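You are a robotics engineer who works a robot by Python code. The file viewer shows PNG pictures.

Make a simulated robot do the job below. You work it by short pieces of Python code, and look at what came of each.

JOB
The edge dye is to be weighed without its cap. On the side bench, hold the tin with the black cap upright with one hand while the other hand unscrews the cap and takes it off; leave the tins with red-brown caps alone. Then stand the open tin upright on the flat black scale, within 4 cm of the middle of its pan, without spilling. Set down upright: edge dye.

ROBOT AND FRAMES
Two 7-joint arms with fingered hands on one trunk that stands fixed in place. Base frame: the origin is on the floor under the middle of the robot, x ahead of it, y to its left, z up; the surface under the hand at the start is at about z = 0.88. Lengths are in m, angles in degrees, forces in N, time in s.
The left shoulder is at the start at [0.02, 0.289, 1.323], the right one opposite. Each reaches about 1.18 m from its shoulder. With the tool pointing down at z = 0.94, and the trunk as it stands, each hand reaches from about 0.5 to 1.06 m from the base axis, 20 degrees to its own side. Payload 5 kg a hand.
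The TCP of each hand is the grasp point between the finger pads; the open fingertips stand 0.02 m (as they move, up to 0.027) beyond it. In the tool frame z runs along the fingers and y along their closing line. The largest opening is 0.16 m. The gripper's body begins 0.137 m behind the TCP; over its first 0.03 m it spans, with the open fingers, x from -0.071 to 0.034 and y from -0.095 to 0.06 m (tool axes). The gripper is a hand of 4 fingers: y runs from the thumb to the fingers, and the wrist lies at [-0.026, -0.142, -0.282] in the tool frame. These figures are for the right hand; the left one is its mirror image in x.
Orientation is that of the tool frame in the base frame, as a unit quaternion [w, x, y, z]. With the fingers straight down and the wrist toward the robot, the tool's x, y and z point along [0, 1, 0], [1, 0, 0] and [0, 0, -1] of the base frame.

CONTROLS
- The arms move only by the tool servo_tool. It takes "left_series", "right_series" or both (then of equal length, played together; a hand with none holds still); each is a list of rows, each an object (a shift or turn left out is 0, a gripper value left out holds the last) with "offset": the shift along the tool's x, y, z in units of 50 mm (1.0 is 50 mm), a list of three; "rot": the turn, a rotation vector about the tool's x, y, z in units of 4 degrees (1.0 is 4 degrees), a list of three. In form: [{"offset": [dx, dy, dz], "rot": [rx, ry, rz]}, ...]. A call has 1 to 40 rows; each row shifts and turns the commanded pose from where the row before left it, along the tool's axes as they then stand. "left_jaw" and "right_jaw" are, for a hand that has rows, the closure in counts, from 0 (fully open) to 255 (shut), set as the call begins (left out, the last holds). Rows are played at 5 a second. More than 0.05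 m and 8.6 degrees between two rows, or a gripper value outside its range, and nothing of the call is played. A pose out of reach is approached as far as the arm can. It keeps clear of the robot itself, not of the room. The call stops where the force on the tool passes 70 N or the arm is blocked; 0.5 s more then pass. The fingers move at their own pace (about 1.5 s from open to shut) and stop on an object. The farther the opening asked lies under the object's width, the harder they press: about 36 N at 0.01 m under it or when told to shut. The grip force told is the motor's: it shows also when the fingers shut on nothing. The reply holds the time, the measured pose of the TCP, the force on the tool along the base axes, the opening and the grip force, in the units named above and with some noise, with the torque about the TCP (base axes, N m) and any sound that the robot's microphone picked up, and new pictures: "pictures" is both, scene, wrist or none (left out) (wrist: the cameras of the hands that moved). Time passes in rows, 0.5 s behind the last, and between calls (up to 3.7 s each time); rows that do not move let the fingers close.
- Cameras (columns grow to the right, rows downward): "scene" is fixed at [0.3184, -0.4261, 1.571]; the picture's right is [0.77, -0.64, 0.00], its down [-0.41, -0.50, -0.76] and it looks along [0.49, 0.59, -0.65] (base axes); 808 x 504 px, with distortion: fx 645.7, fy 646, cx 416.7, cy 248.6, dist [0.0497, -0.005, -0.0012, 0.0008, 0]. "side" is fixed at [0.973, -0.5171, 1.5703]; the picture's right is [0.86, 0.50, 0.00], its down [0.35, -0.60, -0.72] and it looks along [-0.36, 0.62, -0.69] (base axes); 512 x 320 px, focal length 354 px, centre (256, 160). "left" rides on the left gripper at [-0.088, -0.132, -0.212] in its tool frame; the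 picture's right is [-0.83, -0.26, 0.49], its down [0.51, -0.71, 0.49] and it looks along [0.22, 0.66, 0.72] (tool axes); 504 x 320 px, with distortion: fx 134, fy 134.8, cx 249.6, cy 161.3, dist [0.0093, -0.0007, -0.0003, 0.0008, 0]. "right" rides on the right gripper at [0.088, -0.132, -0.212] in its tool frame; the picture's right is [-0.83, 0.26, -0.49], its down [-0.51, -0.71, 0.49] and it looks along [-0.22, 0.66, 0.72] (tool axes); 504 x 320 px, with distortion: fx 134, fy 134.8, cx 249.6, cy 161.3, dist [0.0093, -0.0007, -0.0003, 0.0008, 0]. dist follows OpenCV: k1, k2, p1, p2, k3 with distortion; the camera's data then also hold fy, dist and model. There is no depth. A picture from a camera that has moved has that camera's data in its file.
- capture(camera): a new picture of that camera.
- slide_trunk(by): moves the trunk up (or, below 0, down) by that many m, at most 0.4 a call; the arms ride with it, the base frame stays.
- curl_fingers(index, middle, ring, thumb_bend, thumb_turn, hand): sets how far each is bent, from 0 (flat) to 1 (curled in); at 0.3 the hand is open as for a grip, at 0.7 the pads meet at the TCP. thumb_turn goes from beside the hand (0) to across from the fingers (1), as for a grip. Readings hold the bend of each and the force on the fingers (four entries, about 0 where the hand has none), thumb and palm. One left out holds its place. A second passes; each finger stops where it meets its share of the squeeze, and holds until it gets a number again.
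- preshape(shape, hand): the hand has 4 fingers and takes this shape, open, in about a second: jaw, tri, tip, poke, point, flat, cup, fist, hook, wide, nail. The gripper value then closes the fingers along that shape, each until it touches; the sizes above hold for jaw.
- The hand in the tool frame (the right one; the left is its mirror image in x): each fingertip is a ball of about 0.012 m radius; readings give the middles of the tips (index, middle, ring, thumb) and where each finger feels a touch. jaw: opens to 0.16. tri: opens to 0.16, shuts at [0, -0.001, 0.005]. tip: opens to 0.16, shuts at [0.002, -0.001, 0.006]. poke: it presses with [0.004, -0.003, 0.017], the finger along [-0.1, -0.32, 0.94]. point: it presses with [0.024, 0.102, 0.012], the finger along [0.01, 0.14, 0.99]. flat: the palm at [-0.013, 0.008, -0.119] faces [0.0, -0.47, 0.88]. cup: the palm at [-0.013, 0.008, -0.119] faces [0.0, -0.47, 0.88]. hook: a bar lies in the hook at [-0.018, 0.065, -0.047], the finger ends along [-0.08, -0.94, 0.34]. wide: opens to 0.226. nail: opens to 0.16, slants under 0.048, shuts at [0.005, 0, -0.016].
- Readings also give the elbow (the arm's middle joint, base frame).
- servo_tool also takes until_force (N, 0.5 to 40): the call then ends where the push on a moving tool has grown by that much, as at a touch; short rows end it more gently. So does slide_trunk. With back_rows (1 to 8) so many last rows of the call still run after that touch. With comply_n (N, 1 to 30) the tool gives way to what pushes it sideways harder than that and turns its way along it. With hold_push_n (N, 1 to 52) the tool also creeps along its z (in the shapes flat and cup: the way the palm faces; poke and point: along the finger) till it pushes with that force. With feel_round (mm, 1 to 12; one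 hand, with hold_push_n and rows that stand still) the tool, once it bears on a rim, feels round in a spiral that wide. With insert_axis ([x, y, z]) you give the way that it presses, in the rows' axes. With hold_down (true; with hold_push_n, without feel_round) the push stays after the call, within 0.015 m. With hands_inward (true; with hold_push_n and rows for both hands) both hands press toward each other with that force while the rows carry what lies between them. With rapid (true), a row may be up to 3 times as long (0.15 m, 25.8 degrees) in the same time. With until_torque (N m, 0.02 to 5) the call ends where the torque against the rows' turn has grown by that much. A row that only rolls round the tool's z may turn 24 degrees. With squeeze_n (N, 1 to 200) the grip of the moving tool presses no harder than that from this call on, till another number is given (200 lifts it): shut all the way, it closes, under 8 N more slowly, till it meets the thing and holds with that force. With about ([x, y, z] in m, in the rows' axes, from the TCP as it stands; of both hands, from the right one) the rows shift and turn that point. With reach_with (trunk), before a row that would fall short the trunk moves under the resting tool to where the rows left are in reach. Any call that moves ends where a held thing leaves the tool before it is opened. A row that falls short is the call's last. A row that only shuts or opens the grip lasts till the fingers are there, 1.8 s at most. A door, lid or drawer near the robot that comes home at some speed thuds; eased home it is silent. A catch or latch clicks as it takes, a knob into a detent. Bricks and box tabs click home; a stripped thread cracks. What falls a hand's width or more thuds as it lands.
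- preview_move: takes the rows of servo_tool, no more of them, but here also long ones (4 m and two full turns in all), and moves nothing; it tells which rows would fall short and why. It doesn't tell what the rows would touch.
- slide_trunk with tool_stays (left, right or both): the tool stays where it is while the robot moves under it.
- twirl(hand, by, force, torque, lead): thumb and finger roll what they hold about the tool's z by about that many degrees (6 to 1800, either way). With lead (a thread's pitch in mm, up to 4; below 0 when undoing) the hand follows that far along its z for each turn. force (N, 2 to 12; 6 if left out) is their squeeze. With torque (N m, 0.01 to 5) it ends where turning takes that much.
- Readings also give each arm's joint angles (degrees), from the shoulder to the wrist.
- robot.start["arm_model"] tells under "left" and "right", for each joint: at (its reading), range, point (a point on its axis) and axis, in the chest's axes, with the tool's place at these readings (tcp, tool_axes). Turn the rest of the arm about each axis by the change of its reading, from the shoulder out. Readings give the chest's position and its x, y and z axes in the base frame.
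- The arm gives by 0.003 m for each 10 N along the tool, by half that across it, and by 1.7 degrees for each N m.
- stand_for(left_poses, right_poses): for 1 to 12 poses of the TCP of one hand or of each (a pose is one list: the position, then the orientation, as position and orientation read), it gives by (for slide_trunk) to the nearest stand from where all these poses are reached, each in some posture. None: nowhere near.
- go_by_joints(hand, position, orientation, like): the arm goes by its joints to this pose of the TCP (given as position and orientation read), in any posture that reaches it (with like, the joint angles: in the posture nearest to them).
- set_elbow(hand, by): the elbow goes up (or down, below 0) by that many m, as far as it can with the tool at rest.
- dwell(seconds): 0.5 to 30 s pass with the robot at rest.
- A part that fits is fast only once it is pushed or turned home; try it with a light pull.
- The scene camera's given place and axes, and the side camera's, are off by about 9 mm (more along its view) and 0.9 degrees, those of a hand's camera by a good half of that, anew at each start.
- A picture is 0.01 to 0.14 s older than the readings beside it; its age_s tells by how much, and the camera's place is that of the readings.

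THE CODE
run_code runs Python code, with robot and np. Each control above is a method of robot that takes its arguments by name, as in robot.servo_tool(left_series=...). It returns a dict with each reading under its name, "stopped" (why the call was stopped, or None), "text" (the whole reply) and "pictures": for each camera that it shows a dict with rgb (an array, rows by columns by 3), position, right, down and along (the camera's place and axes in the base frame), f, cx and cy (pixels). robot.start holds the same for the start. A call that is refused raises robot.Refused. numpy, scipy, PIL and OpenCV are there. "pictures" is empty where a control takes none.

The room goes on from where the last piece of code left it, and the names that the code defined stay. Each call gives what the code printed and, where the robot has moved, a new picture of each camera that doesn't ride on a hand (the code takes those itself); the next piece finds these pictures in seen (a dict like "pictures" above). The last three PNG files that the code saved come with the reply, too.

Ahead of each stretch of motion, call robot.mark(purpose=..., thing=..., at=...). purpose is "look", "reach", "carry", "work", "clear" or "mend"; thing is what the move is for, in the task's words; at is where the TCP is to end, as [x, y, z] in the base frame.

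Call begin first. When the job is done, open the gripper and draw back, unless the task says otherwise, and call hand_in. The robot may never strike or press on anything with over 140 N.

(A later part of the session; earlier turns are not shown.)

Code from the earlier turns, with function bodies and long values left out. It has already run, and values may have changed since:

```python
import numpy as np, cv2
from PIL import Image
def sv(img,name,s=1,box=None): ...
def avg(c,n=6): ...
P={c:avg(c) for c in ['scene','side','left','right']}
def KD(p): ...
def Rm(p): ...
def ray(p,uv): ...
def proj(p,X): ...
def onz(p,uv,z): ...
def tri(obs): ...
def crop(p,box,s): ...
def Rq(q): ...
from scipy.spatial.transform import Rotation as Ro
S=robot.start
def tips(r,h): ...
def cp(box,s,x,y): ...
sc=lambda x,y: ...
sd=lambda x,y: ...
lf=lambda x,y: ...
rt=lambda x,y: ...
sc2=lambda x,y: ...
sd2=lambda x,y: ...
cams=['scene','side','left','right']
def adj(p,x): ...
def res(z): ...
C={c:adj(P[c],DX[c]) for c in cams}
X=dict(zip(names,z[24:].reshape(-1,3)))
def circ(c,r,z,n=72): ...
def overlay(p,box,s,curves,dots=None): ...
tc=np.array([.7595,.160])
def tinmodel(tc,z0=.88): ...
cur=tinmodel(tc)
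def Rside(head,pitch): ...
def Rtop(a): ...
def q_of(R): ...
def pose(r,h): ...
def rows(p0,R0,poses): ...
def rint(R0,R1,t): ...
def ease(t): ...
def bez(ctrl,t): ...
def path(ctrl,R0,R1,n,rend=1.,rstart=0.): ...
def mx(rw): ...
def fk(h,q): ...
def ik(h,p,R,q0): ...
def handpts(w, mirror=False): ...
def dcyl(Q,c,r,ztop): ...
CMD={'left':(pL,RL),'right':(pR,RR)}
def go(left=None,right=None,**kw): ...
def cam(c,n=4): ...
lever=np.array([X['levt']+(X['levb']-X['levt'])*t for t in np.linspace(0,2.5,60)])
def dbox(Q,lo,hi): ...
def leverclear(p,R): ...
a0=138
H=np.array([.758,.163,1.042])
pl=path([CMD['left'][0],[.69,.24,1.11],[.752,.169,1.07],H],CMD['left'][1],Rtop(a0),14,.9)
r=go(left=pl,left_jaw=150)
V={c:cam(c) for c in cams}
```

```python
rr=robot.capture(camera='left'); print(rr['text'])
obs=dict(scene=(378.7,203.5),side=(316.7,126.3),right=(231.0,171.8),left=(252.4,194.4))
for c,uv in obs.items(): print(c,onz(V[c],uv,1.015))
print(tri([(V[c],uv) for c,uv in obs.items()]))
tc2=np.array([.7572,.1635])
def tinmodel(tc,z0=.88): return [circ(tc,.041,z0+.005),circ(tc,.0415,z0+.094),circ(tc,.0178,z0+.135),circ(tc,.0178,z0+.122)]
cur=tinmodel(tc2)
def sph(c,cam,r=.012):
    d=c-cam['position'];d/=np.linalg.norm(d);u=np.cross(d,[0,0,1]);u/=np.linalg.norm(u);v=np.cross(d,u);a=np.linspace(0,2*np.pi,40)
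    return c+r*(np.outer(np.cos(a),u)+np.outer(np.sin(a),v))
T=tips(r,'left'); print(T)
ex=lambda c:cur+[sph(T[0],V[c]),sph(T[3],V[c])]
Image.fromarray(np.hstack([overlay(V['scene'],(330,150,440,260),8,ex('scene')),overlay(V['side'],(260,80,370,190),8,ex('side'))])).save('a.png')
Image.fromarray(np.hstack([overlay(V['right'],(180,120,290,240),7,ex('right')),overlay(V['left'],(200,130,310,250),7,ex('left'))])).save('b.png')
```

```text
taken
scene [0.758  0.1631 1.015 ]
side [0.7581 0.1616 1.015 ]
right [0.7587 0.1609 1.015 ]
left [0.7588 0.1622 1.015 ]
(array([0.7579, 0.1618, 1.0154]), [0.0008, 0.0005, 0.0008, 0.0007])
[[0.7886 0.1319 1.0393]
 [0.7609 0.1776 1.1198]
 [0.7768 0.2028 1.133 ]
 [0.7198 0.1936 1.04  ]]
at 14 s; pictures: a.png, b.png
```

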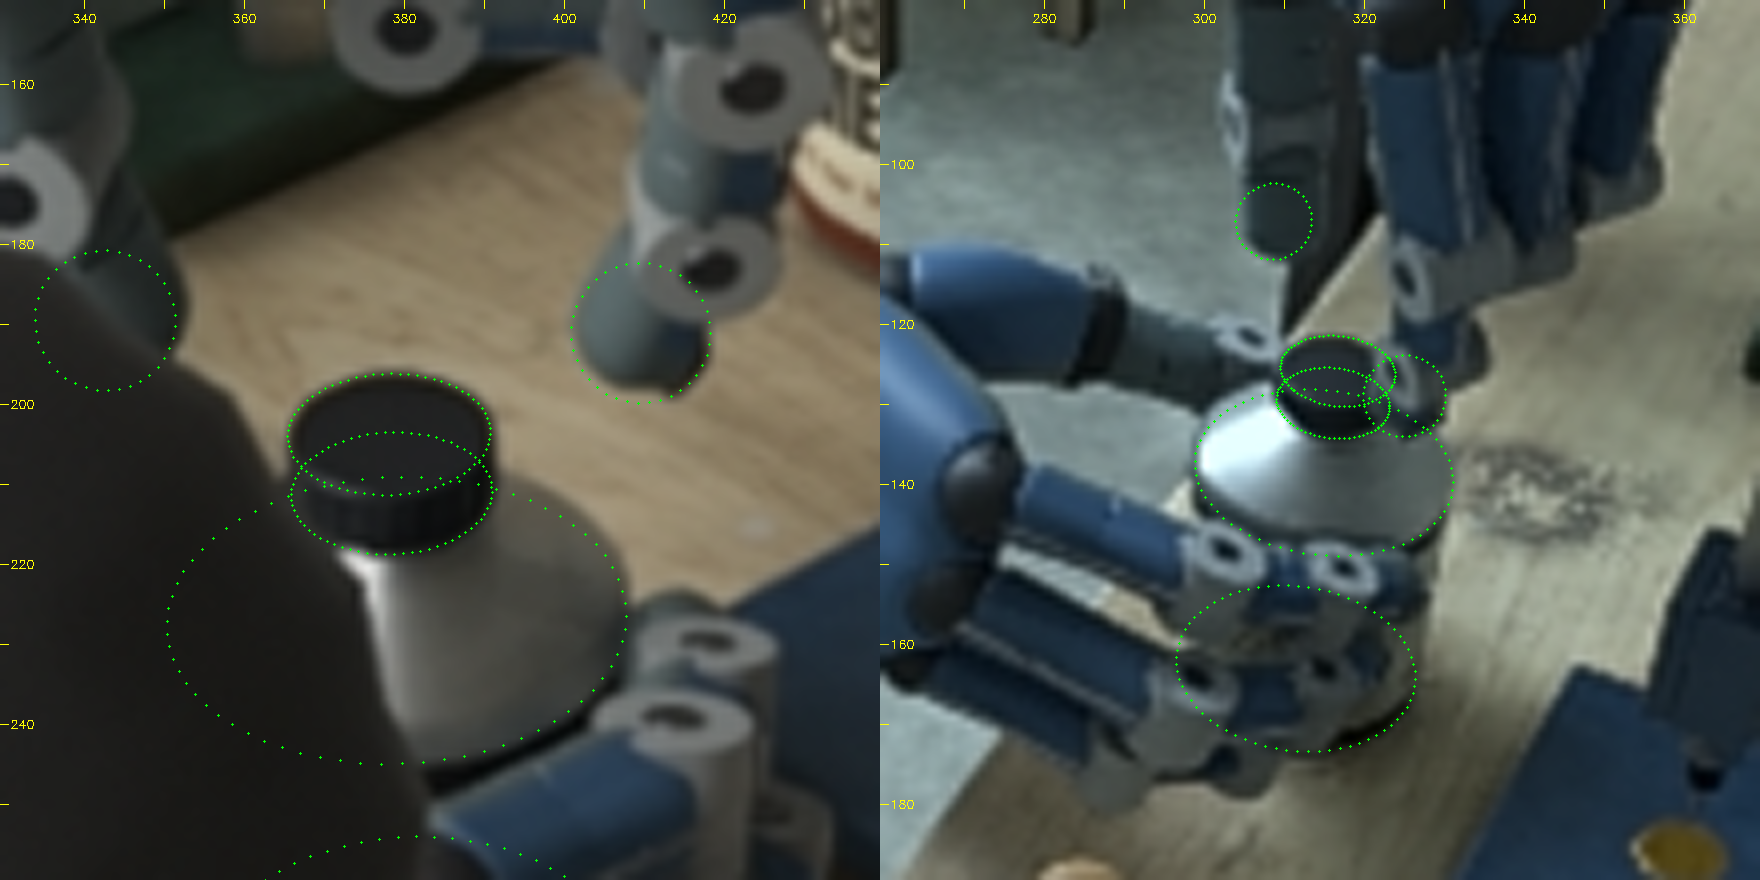

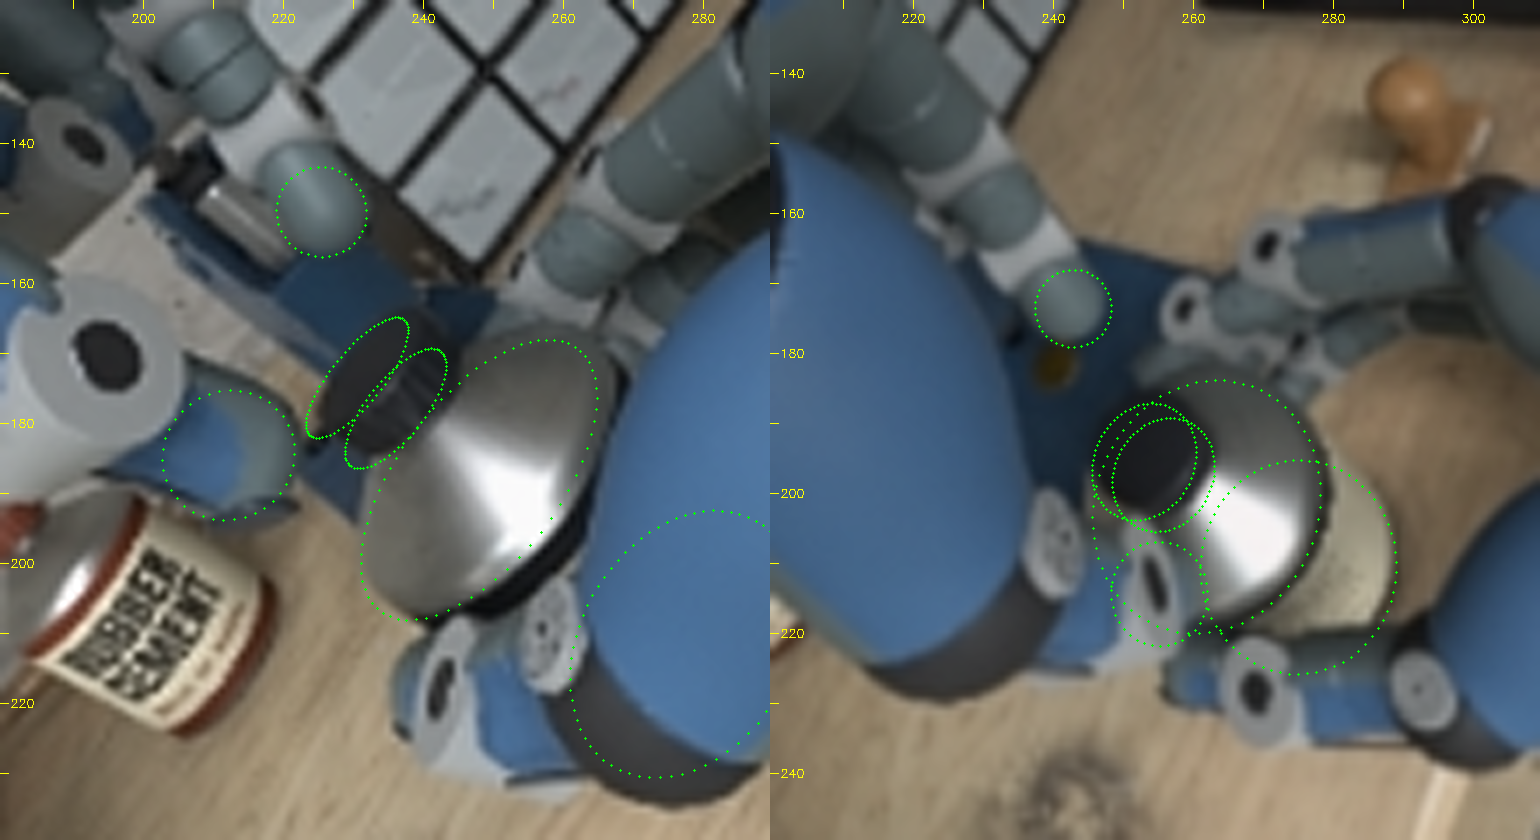

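```python
OFF={'left':np.array([-.088,-.132,-.212]),'right':np.array([.088,-.132,-.212])}
RC={h:pose(S,h)[1].T@Rm(P[h]).T for h in OFF}
def meas(h,n=5):
    p=avg(h,n); R=Ro.from_matrix(Rm(p).T@RC[h].T).as_matrix(); return p['position']-R@OFF[h],R
print(meas('left'), pose(r,'left'))
CMD['left']=pose(r,'left')
capc=np.array([.7583,.1620])
K=np.array([capc[0],capc[1],1.015])+.0008*Rtop(a0)[:,1]
pl=path([CMD['left'][0],[K[0],K[1],1.035],K],CMD['left'][1],Rtop(a0),6)
r=go(left=pl,left_jaw=170)
def show(r,h=None,keys=('position','orientation','ft_force','mean force','torque','opening','grip_force','finger forces','fingertips','touch','joint angles')):
    print('t',r['time_s'],'stopped',r['stopped'])
    for l in r['text'].split('\n'):
        k=l.split(':')[0]
        if k.startswith(('left_','right_')):
            if (h is None or k.startswith(h)) and k.split('_',1)[1] in keys: print(' ',l)
        elif not k.startswith(('trunk','chest','time_s')): print(' ',l)
show(r,'left')
err=pose(r,'left')[0]-K; print(err)
if np.linalg.norm(err)<.0025 and not r['stopped'] and max(r['left_finger forces'])<1:
    r=go(left=[(K,Rtop(a0))]*8,left_jaw=255); show(r)
V={c:cam(c) for c in cams}
cur=tinmodel(capc)
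Image.fromarray(np.hstack([crop(V['scene'],(330,150,440,260),8),crop(V['side'],(260,80,370,190),8)])).save('a.png')
Image.fromarray(np.hstack([crop(V['right'],(180,120,290,240),7),crop(V['left'],(200,130,310,250),7)])).save('b.png')
```

```text
(array([0.7565, 0.1624, 1.0453]), array([[ 0.6711,  0.7413,  0.0029],
       [ 0.7413, -0.6711, -0.0011],
       [ 0.0012,  0.0029, -1.    ]])) (array([0.7552, 0.162 , 1.0456]), array([[ 0.6718,  0.7408,  0.0053],
       [ 0.7408, -0.6718, -0.002 ],
       [ 0.002 ,  0.0053, -1.    ]]))
t 15.5 stopped None
  left_position: [0.7606, 0.1617, 1.0122]
  left_orientation: [-0.004, 0.913, 0.409, -0.003]
  left_ft_force: [-0.6, -0.3, 0.8]
  left_torque: [0.05, 0.04, 0.01]
  left_opening: 0.0517
  left_grip_force: 0.1
  left_finger forces: [0.0, 0.1, 0.0, 0.0, 0.1, 0.0]
  left_fingertips: [[-0.0005, 0.039, 0.0068], [0.0155, -0.0057, -0.074], [0.0449, -0.011, -0.0874], [0.0, -0.0402, 0.0047]]
  left_joint angles: [128.0, 19.5, 23.9, 93.1, -18.0, -12.8, -32.1]
  left joints allow a turn about the tool's z of: [90.0, -50.0]
[ 0.0017  0.0002 -0.0028]
at 16 s; pictures: scene, side, a.png, b.png
```

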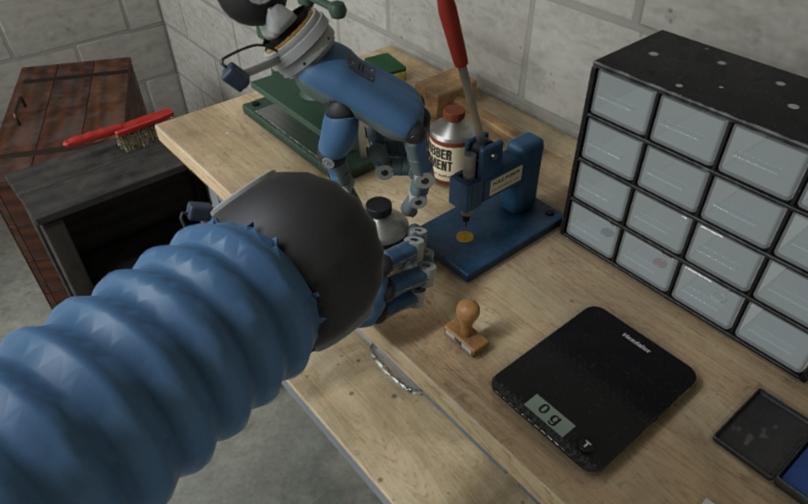

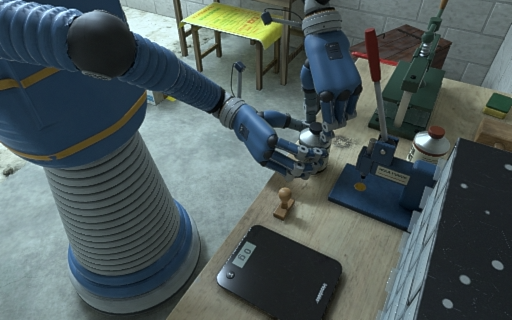

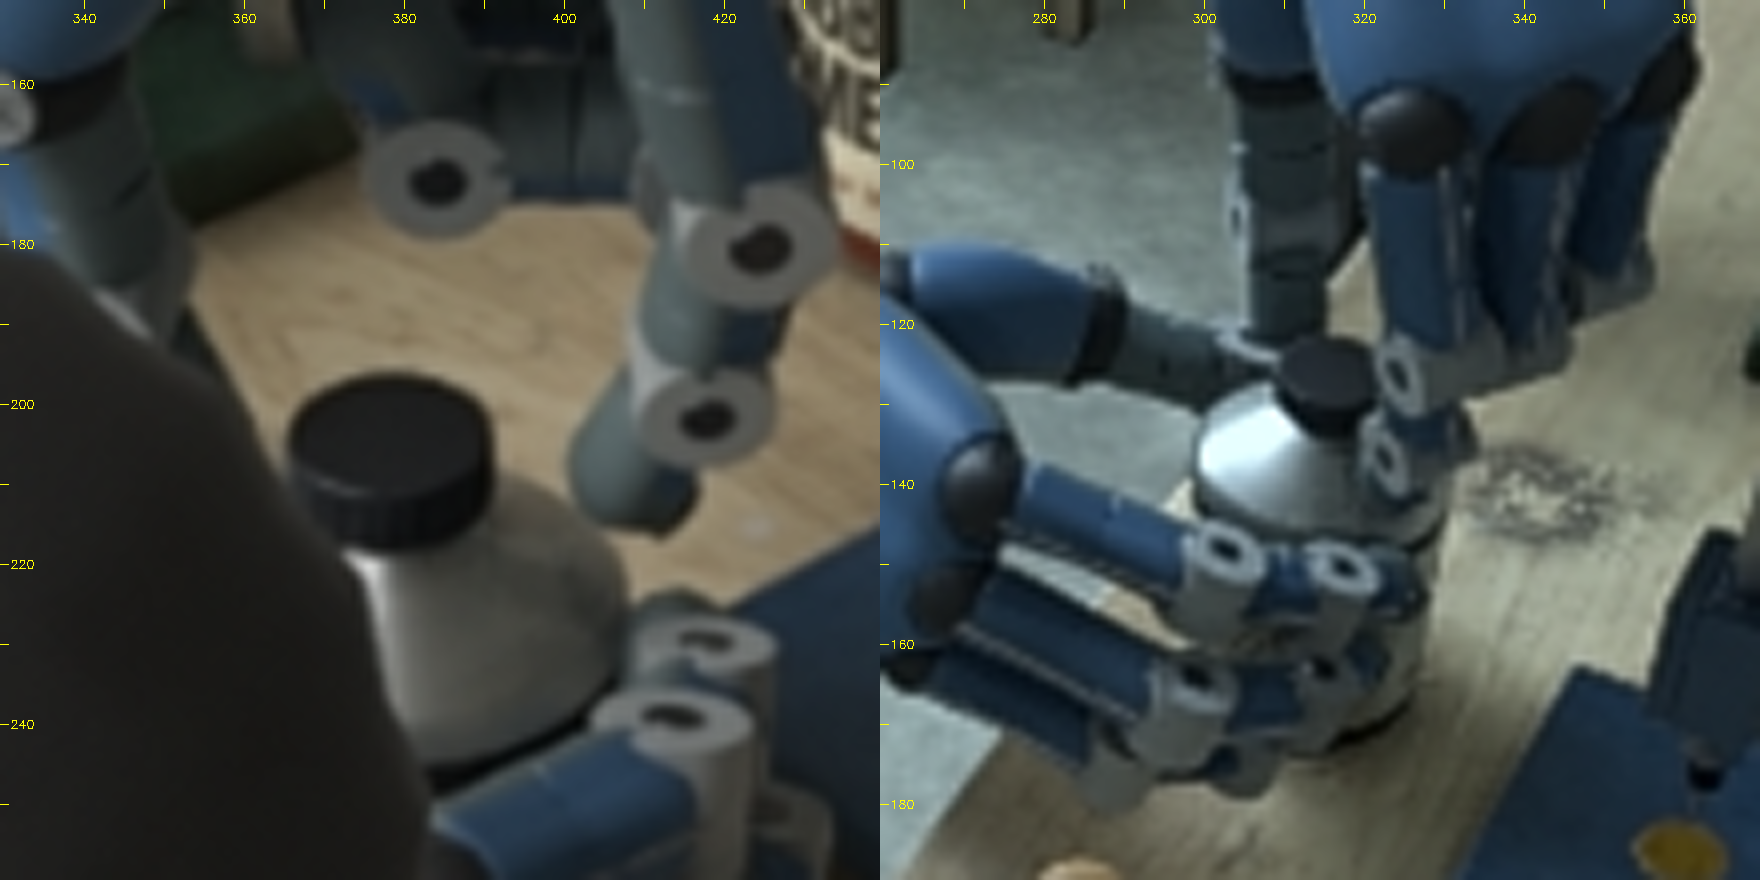

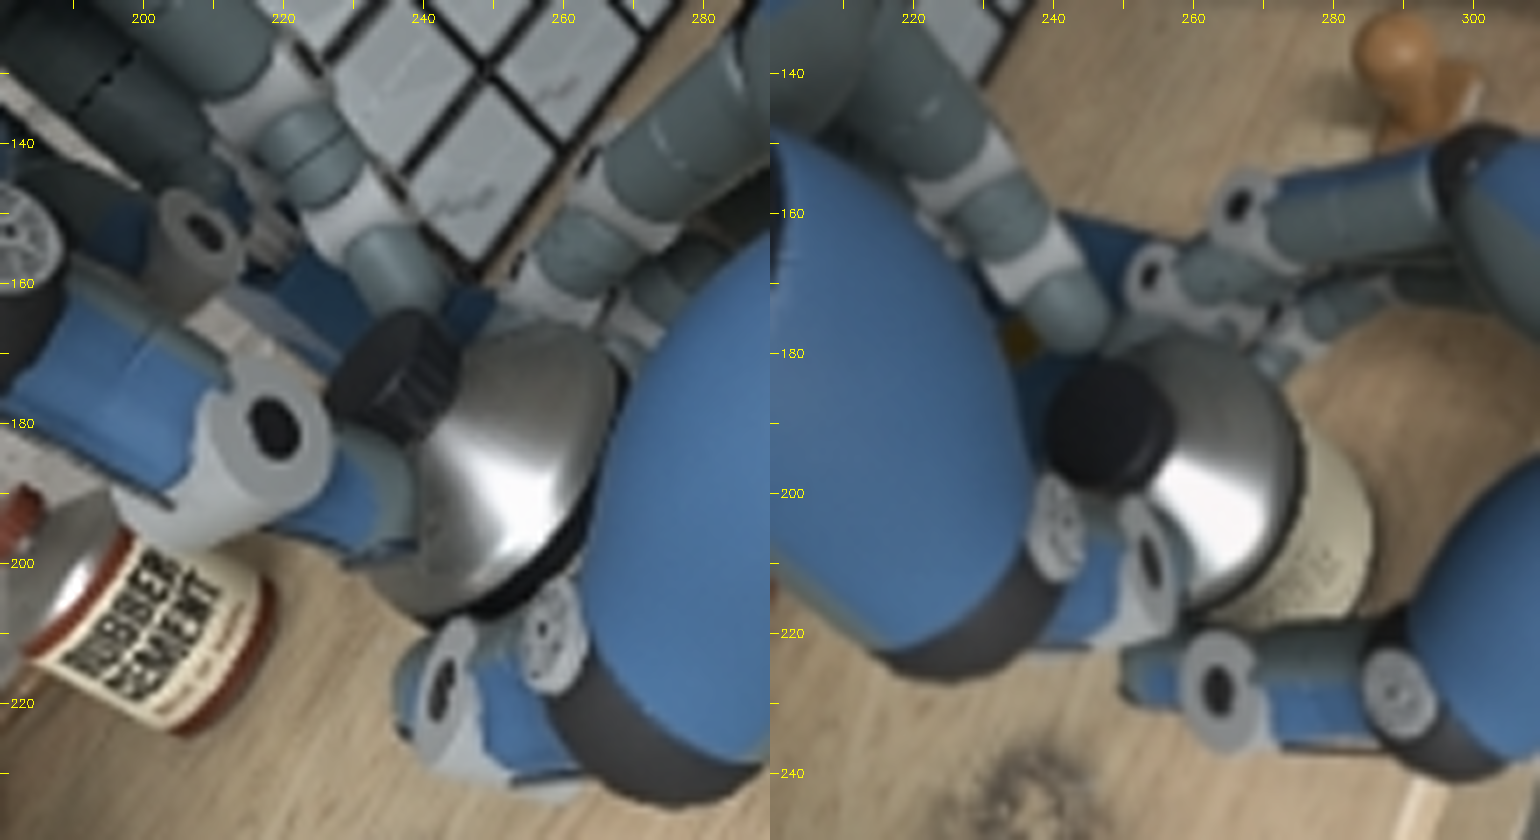

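```python
pm=np.array([0.7552,0.162,1.0456]); Rm_=np.array([[0.6718,0.7408,0.0053],[0.7408,-0.6718,-0.002],[0.002,0.0053,-1.]]); Rm_=Ro.from_matrix(Rm_).as_matrix()
Rt=Rtop(a0); CMD['left']=(H+Rt@Rm_.T@(K-pm),Rt@Rm_.T@Rt); print(CMD['left'],meas('left'))
r=go(left=[(K,Rt)]*10,left_jaw=255); show(r)
V={c:cam(c) for c in cams}
def pics():
    global V
    V={c:cam(c) for c in cams}
    Image.fromarray(np.hstack([crop(V['scene'],(330,150,440,260),8),crop(V['side'],(260,80,370,190),8)])).save('a.png')
    Image.fromarray(np.hstack([crop(V['right'],(180,120,290,240),7),crop(V['left'],(200,130,310,250),7)])).save('b.png')
pics()
```

```text
(array([0.7615, 0.1625, 1.0114]), array([[ 0.6665,  0.7455, -0.0053],
       [ 0.7455, -0.6665,  0.002 ],
       [-0.002 , -0.0053, -1.    ]])) (array([0.7585, 0.1602, 1.0135]), array([[ 0.6647,  0.7471, -0.0066],
       [ 0.7471, -0.6647,  0.0034],
       [-0.0019, -0.0072, -1.    ]]))
t 17.7 stopped None
  left_position: [0.756, 0.1608, 1.0155]
  left_orientation: [0.002, 0.915, 0.404, -0.001]
  left_ft_force: [0.4, 1.0, 0.2]
  left_mean force: [0.19, 0.45, -0.08]
  left_torque: [0.04, 0.02, -0.03]
  left_opening: 0.0271
  left_grip_force: 36.4
  left_finger forces: [35.1, 0.1, 0.1, 0.0, 35.3, 0.0]
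  left_fingertips: [[-0.0027, 0.0253, 0.0068], [0.0159, -0.005, -0.0912], [0.0455, -0.0088, -0.1033], [0.0003, -0.0292, 0.0037]]
  left_touch: [[-0.0022, 0.0178, 0.0064], -, -, [-0.0004, -0.0194, 0.0046]]
  left_joint angles: [128.3, 20.3, 24.2, 93.8, -18.3, -12.5, -32.6]
  right_position: [0.7622, 0.1613, 0.9575]
  right_orientation: [-0.158, 0.766, 0.206, 0.588]
  right_ft_force: [0.3, -1.9, 1.3]
  right_mean force: [-0.28, -0.27, 0.2]
  right_torque: [0.0, 0.04, -0.01]
  right_opening: 0.0707
  right_grip_force: 36.4
  right_finger forces: [21.4, 10.2, 5.0, 0.0, 36.1, 0.0]
  right_fingertips: [[0.0114, 0.0452, 0.0059], [-0.0198, 0.0484, 0.0057], [-0.0483, 0.0476, 0.0], [0.0004, -0.0533, 0.0046]]
  right_touch: [[0.0099, 0.0376, 0.0041], [-0.0196, 0.0386, 0.0038], [-0.0482, 0.0381, 0.0016], [-0.0012, -0.0431, 0.0025]]
  right_joint angles: [89.9, -14.1, 45.4, 85.7, 23.4, 93.0, 37.6]
  left joints allow a turn about the tool's z of: [90.0, -50.0]
at 18 s; pictures: scene, side, a.png, b.png
```

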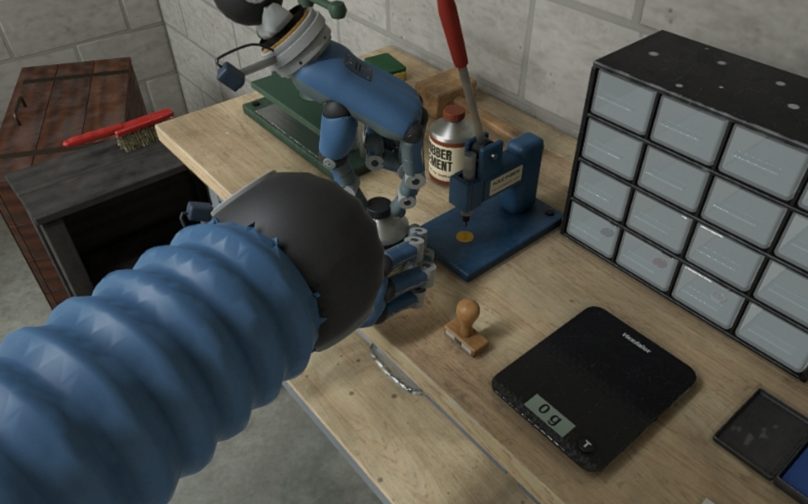

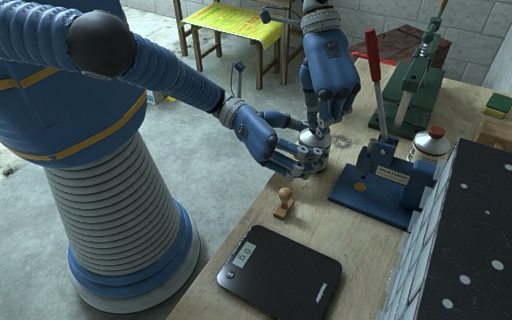

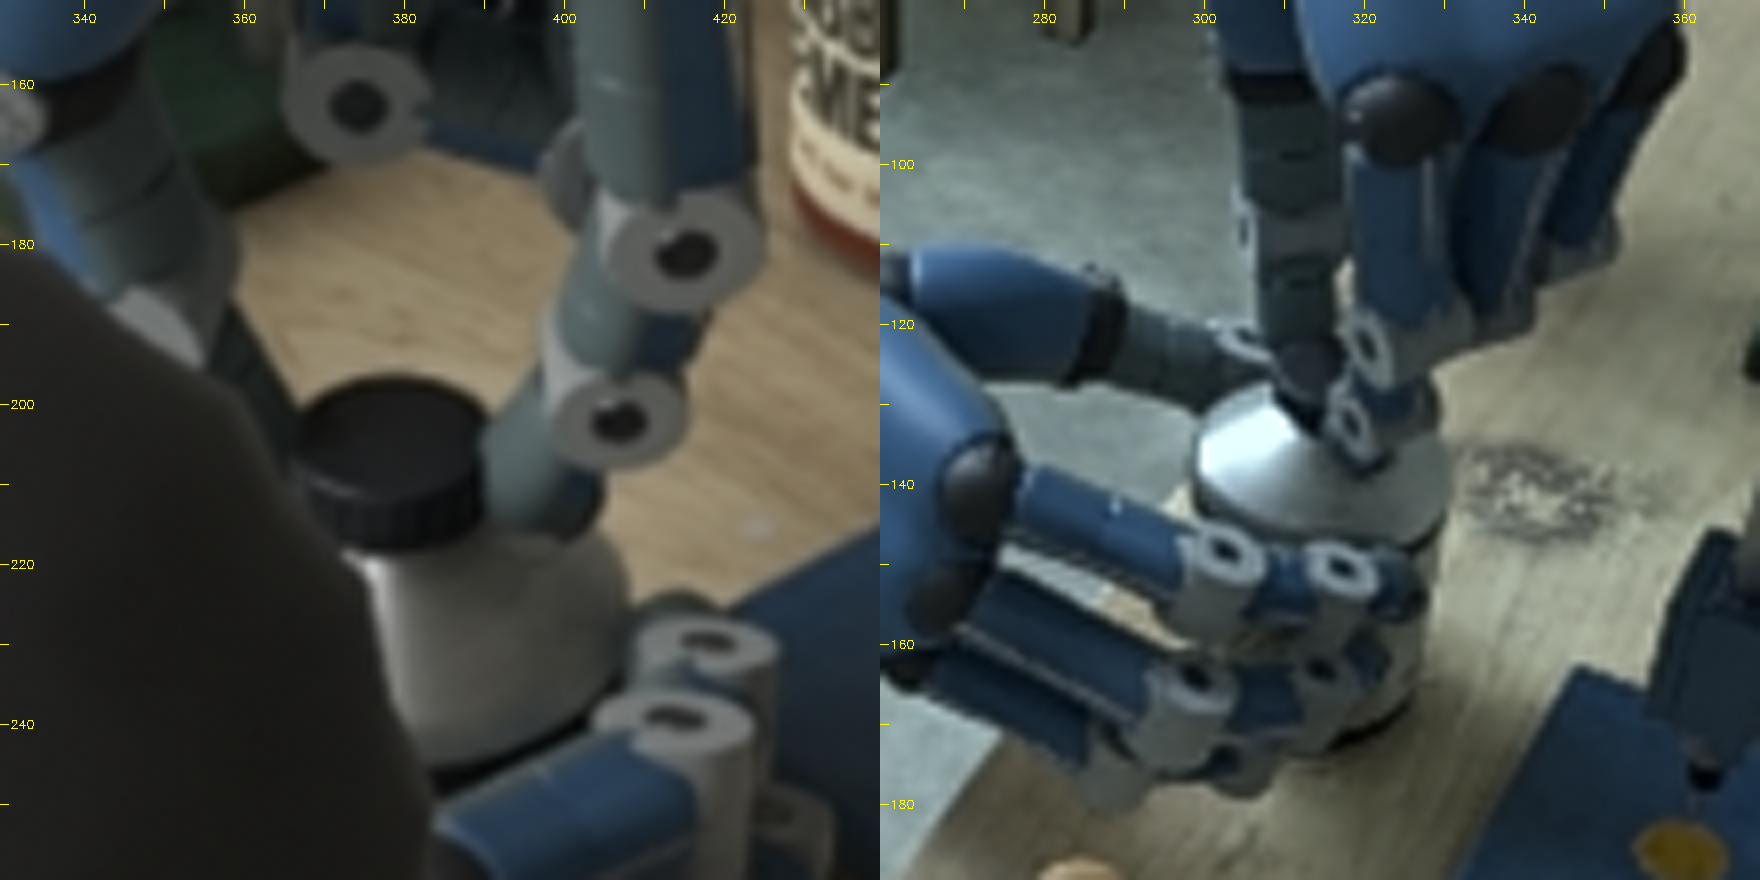

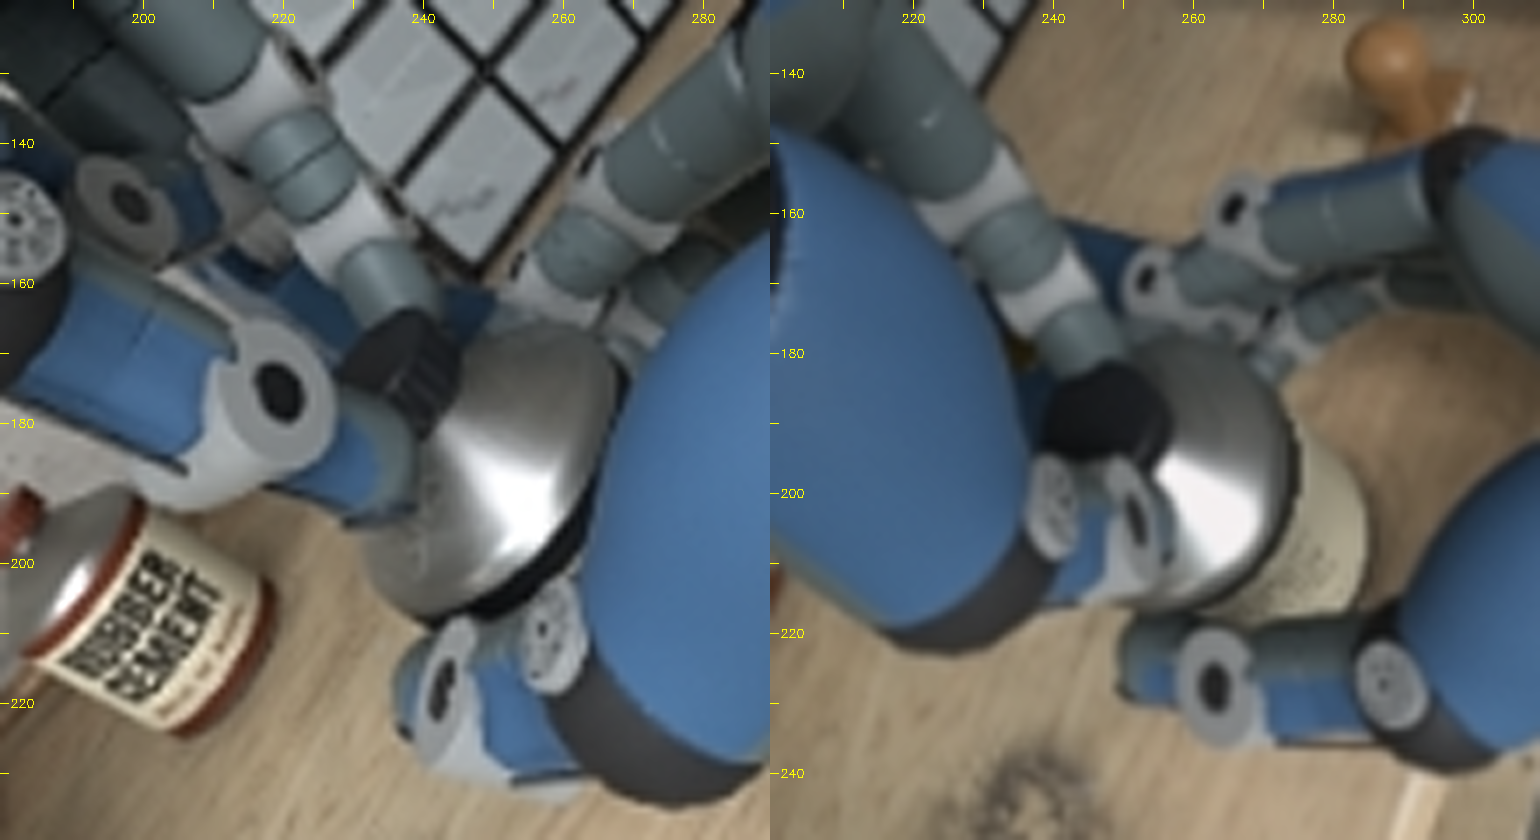

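```python
robot.mark(purpose='work',thing='black cap',at=[.758,.162,1.018])
cc=K+Rt@np.array([-.001,-.001,0])
pl=[]
for i in range(1,13):
    a=a0+48*ease(i/12); R=Rtop(a); pl.append((cc-R@np.array([-.001,-.001,0])+[0,0,.003*(a-a0)/360],R))
print(mx(rows(*CMD['left'],pl)))
r=go(left=pl,until_torque=1.6); show(r)
pics()
```

```text
(np.float64(0.00016175169286413764), np.float64(6.211657082460517))
t 20.6 stopped None
  left_position: [0.7561, 0.1609, 1.0158]
  left_orientation: [0.004, 0.677, 0.736, -0.002]
  left_ft_force: [1.2, -0.8, -0.9]
  left_torque: [-0.03, 0.04, -0.76]
  left_opening: 0.0262
  left_grip_force: 35.6
  left_finger forces: [40.7, 0.0, 0.0, 0.0, 38.8, 0.0]
  left_fingertips: [[-0.0052, 0.023, 0.007], [0.0163, -0.0042, -0.0929], [0.0463, -0.007, -0.1029], [0.007, -0.0303, 0.0041]]
  left_touch: [[-0.0012, 0.0146, 0.0051], -, -, [0.0046, -0.0209, 0.0046]]
  left_joint angles: [138.1, -15.8, 0.9, 102.6, 14.7, 1.8, 4.9]
  right_position: [0.7609, 0.1629, 0.9582]
  right_orientation: [-0.165, 0.763, 0.216, 0.587]
  right_ft_force: [-1.2, 1.0, 2.6]
  right_torque: [-0.02, -0.08, 0.78]
  right_opening: 0.0701
  right_grip_force: 35.8
  right_finger forces: [20.9, 10.9, 5.6, 0.1, 36.0, 0.0]
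  right_fingertips: [[0.0115, 0.0449, 0.007], [-0.0193, 0.0486, 0.0057], [-0.0483, 0.0476, 0.0], [-0.0015, -0.0532, 0.0043]]
  right_touch: [[0.0098, 0.0358, 0.0055], [-0.0201, 0.0387, 0.0042], [-0.0475, 0.0379, 0.0018], [-0.0024, -0.0434, 0.0034]]
  right_joint angles: [90.2, -13.8, 45.0, 86.3, 22.4, 92.2, 37.8]
  left joints allow a turn about the tool's z of: [140.0, 0.0]
at 21 s; pictures: scene, side, a.png, b.png
```

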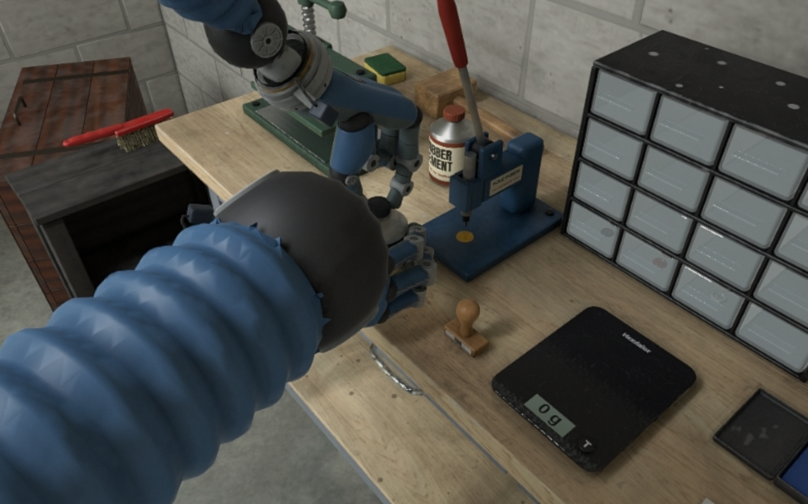

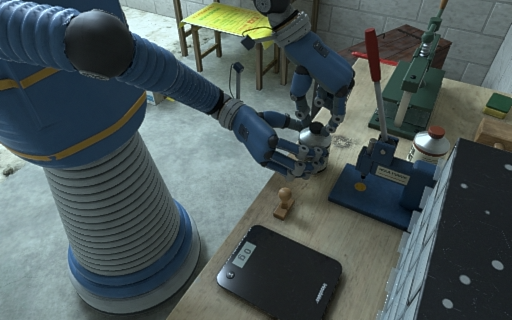

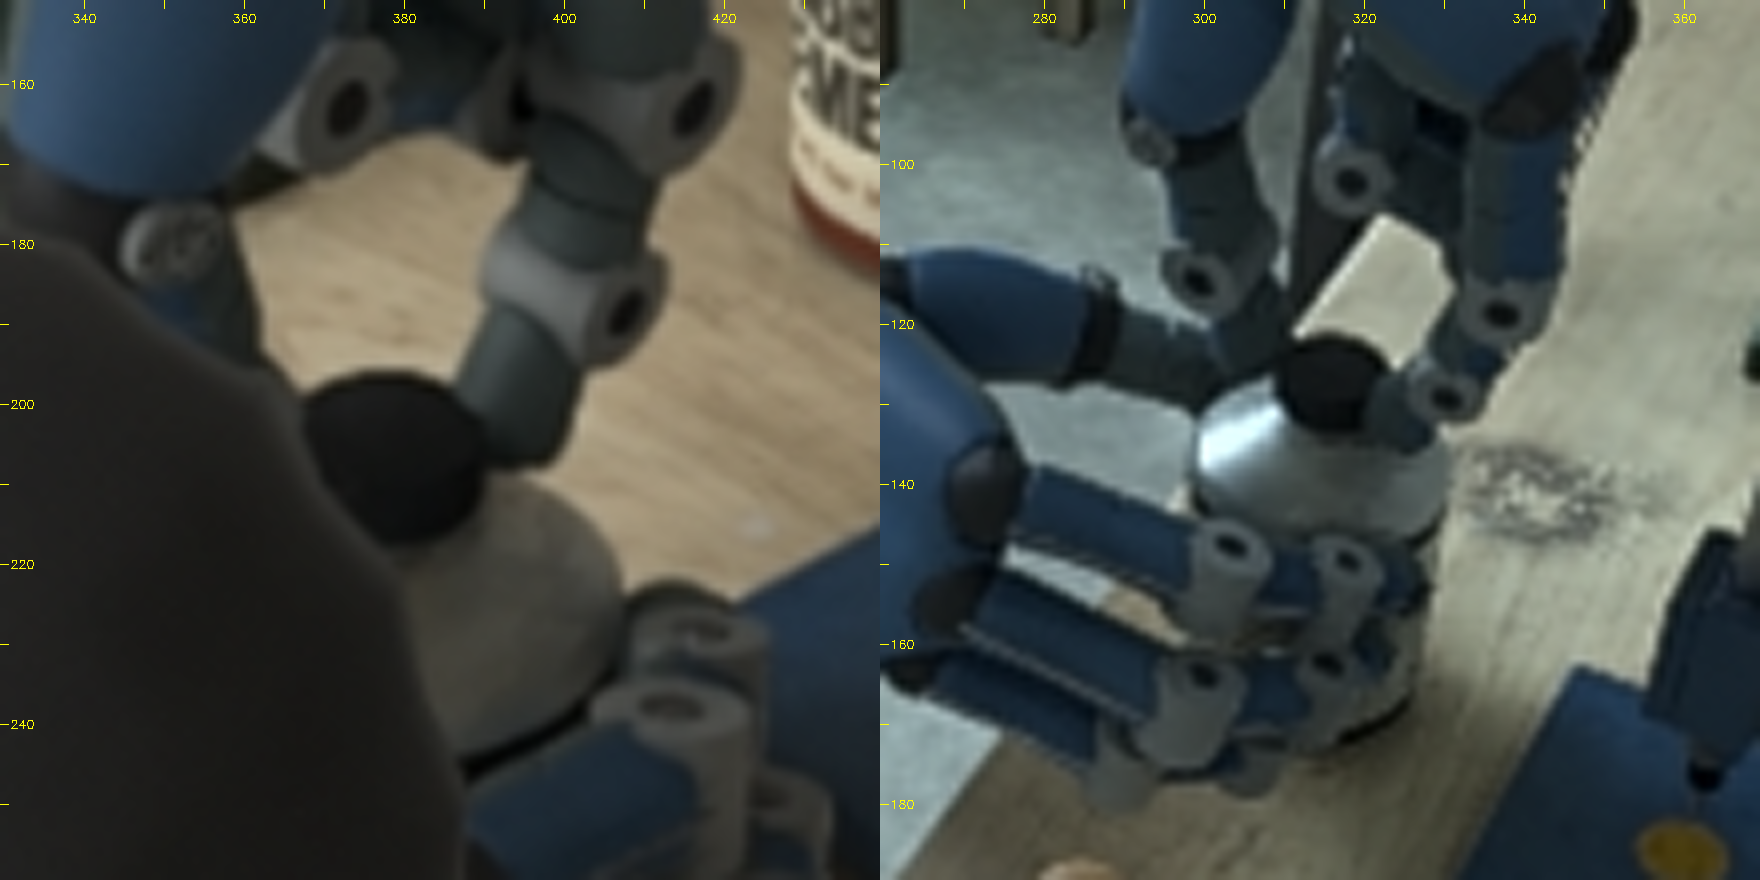

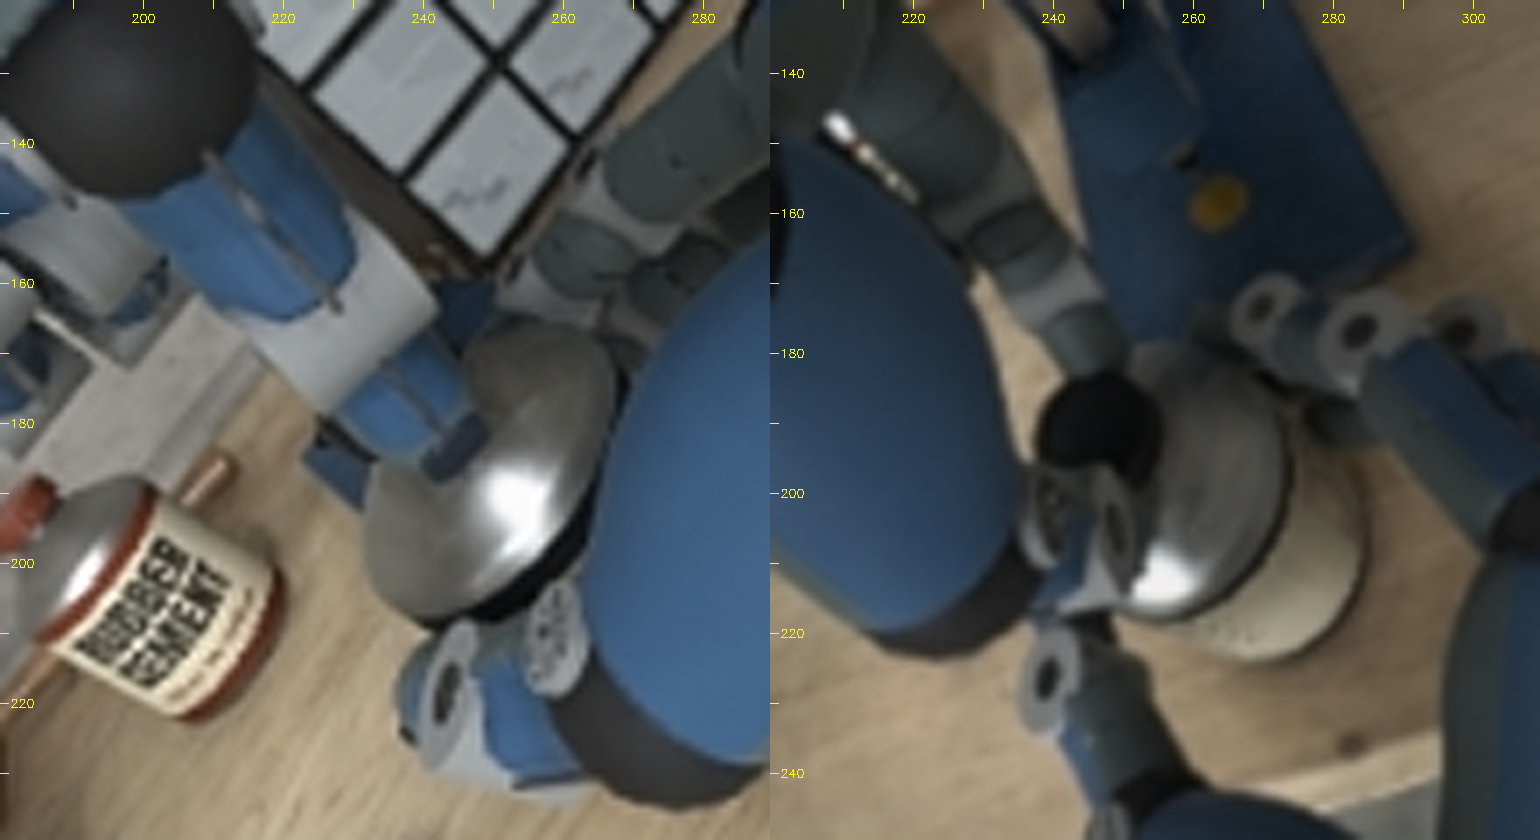

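```python
def unwrap(p,c,r,z0,z1,az0=0,az1=360,s=3):
    A,Z=np.meshgrid(np.radians(np.arange(az0,az1,1/s)),np.linspace(z1,z0,int((z1-z0)/(r*np.radians(1/s)))))
    Q=np.stack([c[0]+r*np.cos(A),c[1]+r*np.sin(A),Z],-1)
    uv=proj(p,Q.reshape(-1,3)).reshape(A.shape+(2,)).astype(np.float32)
    im=cv2.remap(p['rgb'],uv[...,0],uv[...,1],cv2.INTER_CUBIC)
    d=p['position']-Q; im[(d[...,0]*np.cos(A)+d[...,1]*np.sin(A))<0]=0
    im=np.clip(im.astype(float)*1.4,0,255).astype(np.uint8).copy()
    for a in range(az0,az1,20): cv2.putText(im,str(a),(int((a-az0)*s),12),0,.4,(255,255,0),1)
    return im
c3=np.array([.757,.163])
Image.fromarray(np.vstack([unwrap(C['left'],tc,.041,.885,.975,100,380),unwrap(V['left'],c3,.041,.885,.975,100,380),unwrap(C['side'],tc,.041,.885,.975,100,380),unwrap(V['side'],c3,.041,.885,.975,100,380)])).save('a.png')
def turn(a_from,a_to,n,z0=0):
    out=[]
    for i in range(1,n+1):
        a=a_from+(a_to-a_from)*ease(i/n); R=Rtop(a); out.append((cc-R@np.array([-.001,-.001,0])+[0,0,z0+.003*(a-a0)/360],R))
    return out
for at in (216,246,270): print(at,robot.preview_move(left_series=rows(*CMD['left'],turn(186,at,18)))['text'])
print(r['text'])
```

```text
216 every row is in reach
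left fingertips at the last pose, as now bent (base frame): [[0.778, 0.171, 1.012], [0.744, 0.172, 1.111], [0.724, 0.195, 1.121], [0.728, 0.15, 1.014]]
246 every row is in reach
left fingertips at the last pose, as now bent (base frame): [[0.769, 0.181, 1.012], [0.739, 0.165, 1.111], [0.71, 0.174, 1.12], [0.737, 0.137, 1.014]]
270 every row is in reach
left fingertips at the last pose, as now bent (base frame): [[0.76, 0.185, 1.012], [0.739, 0.158, 1.111], [0.709, 0.155, 1.121], [0.748, 0.132, 1.014]]
time_s: 20.6
left_position: [0.7561, 0.1609, 1.0158]
left_orientation: [0.004, 0.677, 0.736, -0.002]
left_ft_force: [1.2, -0.8, -0.9]
left_torque: [-0.03, 0.04, -0.76]
left_opening: 0.0262
left_grip_force: 35.6
left_shape: tip
left_bend: [0.64, 1.0, 1.0, 0.62, 1.0]
left_finger forces: [40.7, 0.0, 0.0, 0.0, 38.8, 0.0]
left_fingertips: [[-0.0052, 0.023, 0.007], [0.0163, -0.0042, -0.0929], [0.0463, -0.007, -0.1029], [0.007, -0.0303, 0.0041]]
left_touch: [[-0.0012, 0.0146, 0.0051], -, -, [0.0046, -0.0209, 0.0046]]
left_joint angles: [138.1, -15.8, 0.9, 102.6, 14.7, 1.8, 4.9]
left_elbow: [0.3337, 0.1658, 1.6195]
right_position: [0.7609, 0.1629, 0.9582]
right_orientation: [-0.165, 0.763, 0.216, 0.587]
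right_ft_force: [-1.2, 1.0, 2.6]
right_torque: [-0.02, -0.08, 0.78]
right_opening: 0.0701
right_grip_force: 35.8
right_shape: jaw
right_bend: [0.53, 0.52, 0.53, 0.53, 1.0]
right_finger forces: [20.9, 10.9, 5.6, 0.1, 36.0, 0.0]
right_fingertips: [[0.0115, 0.0449, 0.007], [-0.0193, 0.0486, 0.0057], [-0.0483, 0.0476, 0.0], [-0.0015, -0.0532, 0.0043]]
right_touch: [[0.0098, 0.0358, 0.0055], [-0.0201, 0.0387, 0.0042], [-0.0475, 0.0379, 0.0018], [-0.0024, -0.0434, 0.0034]]
right_joint angles: [90.2, -13.8, 45.0, 86.3, 22.4, 92.2, 37.8]
right_elbow: [0.4509, -0.1571, 1.3038]
left joints allow a turn about the tool's z of: [140.0, 0.0]
trunk travel left (down, up): [-0.325, 0.365]
chest position: [0.0113, 0.0014, 1.3227]
chest axes: [[1.0, 0.0, -0.0082], [0.0, 1.0, -0.0012], [0.0082, 0.0012, 1.0]]
at 21 s; pictures: scene, side, a.png
```

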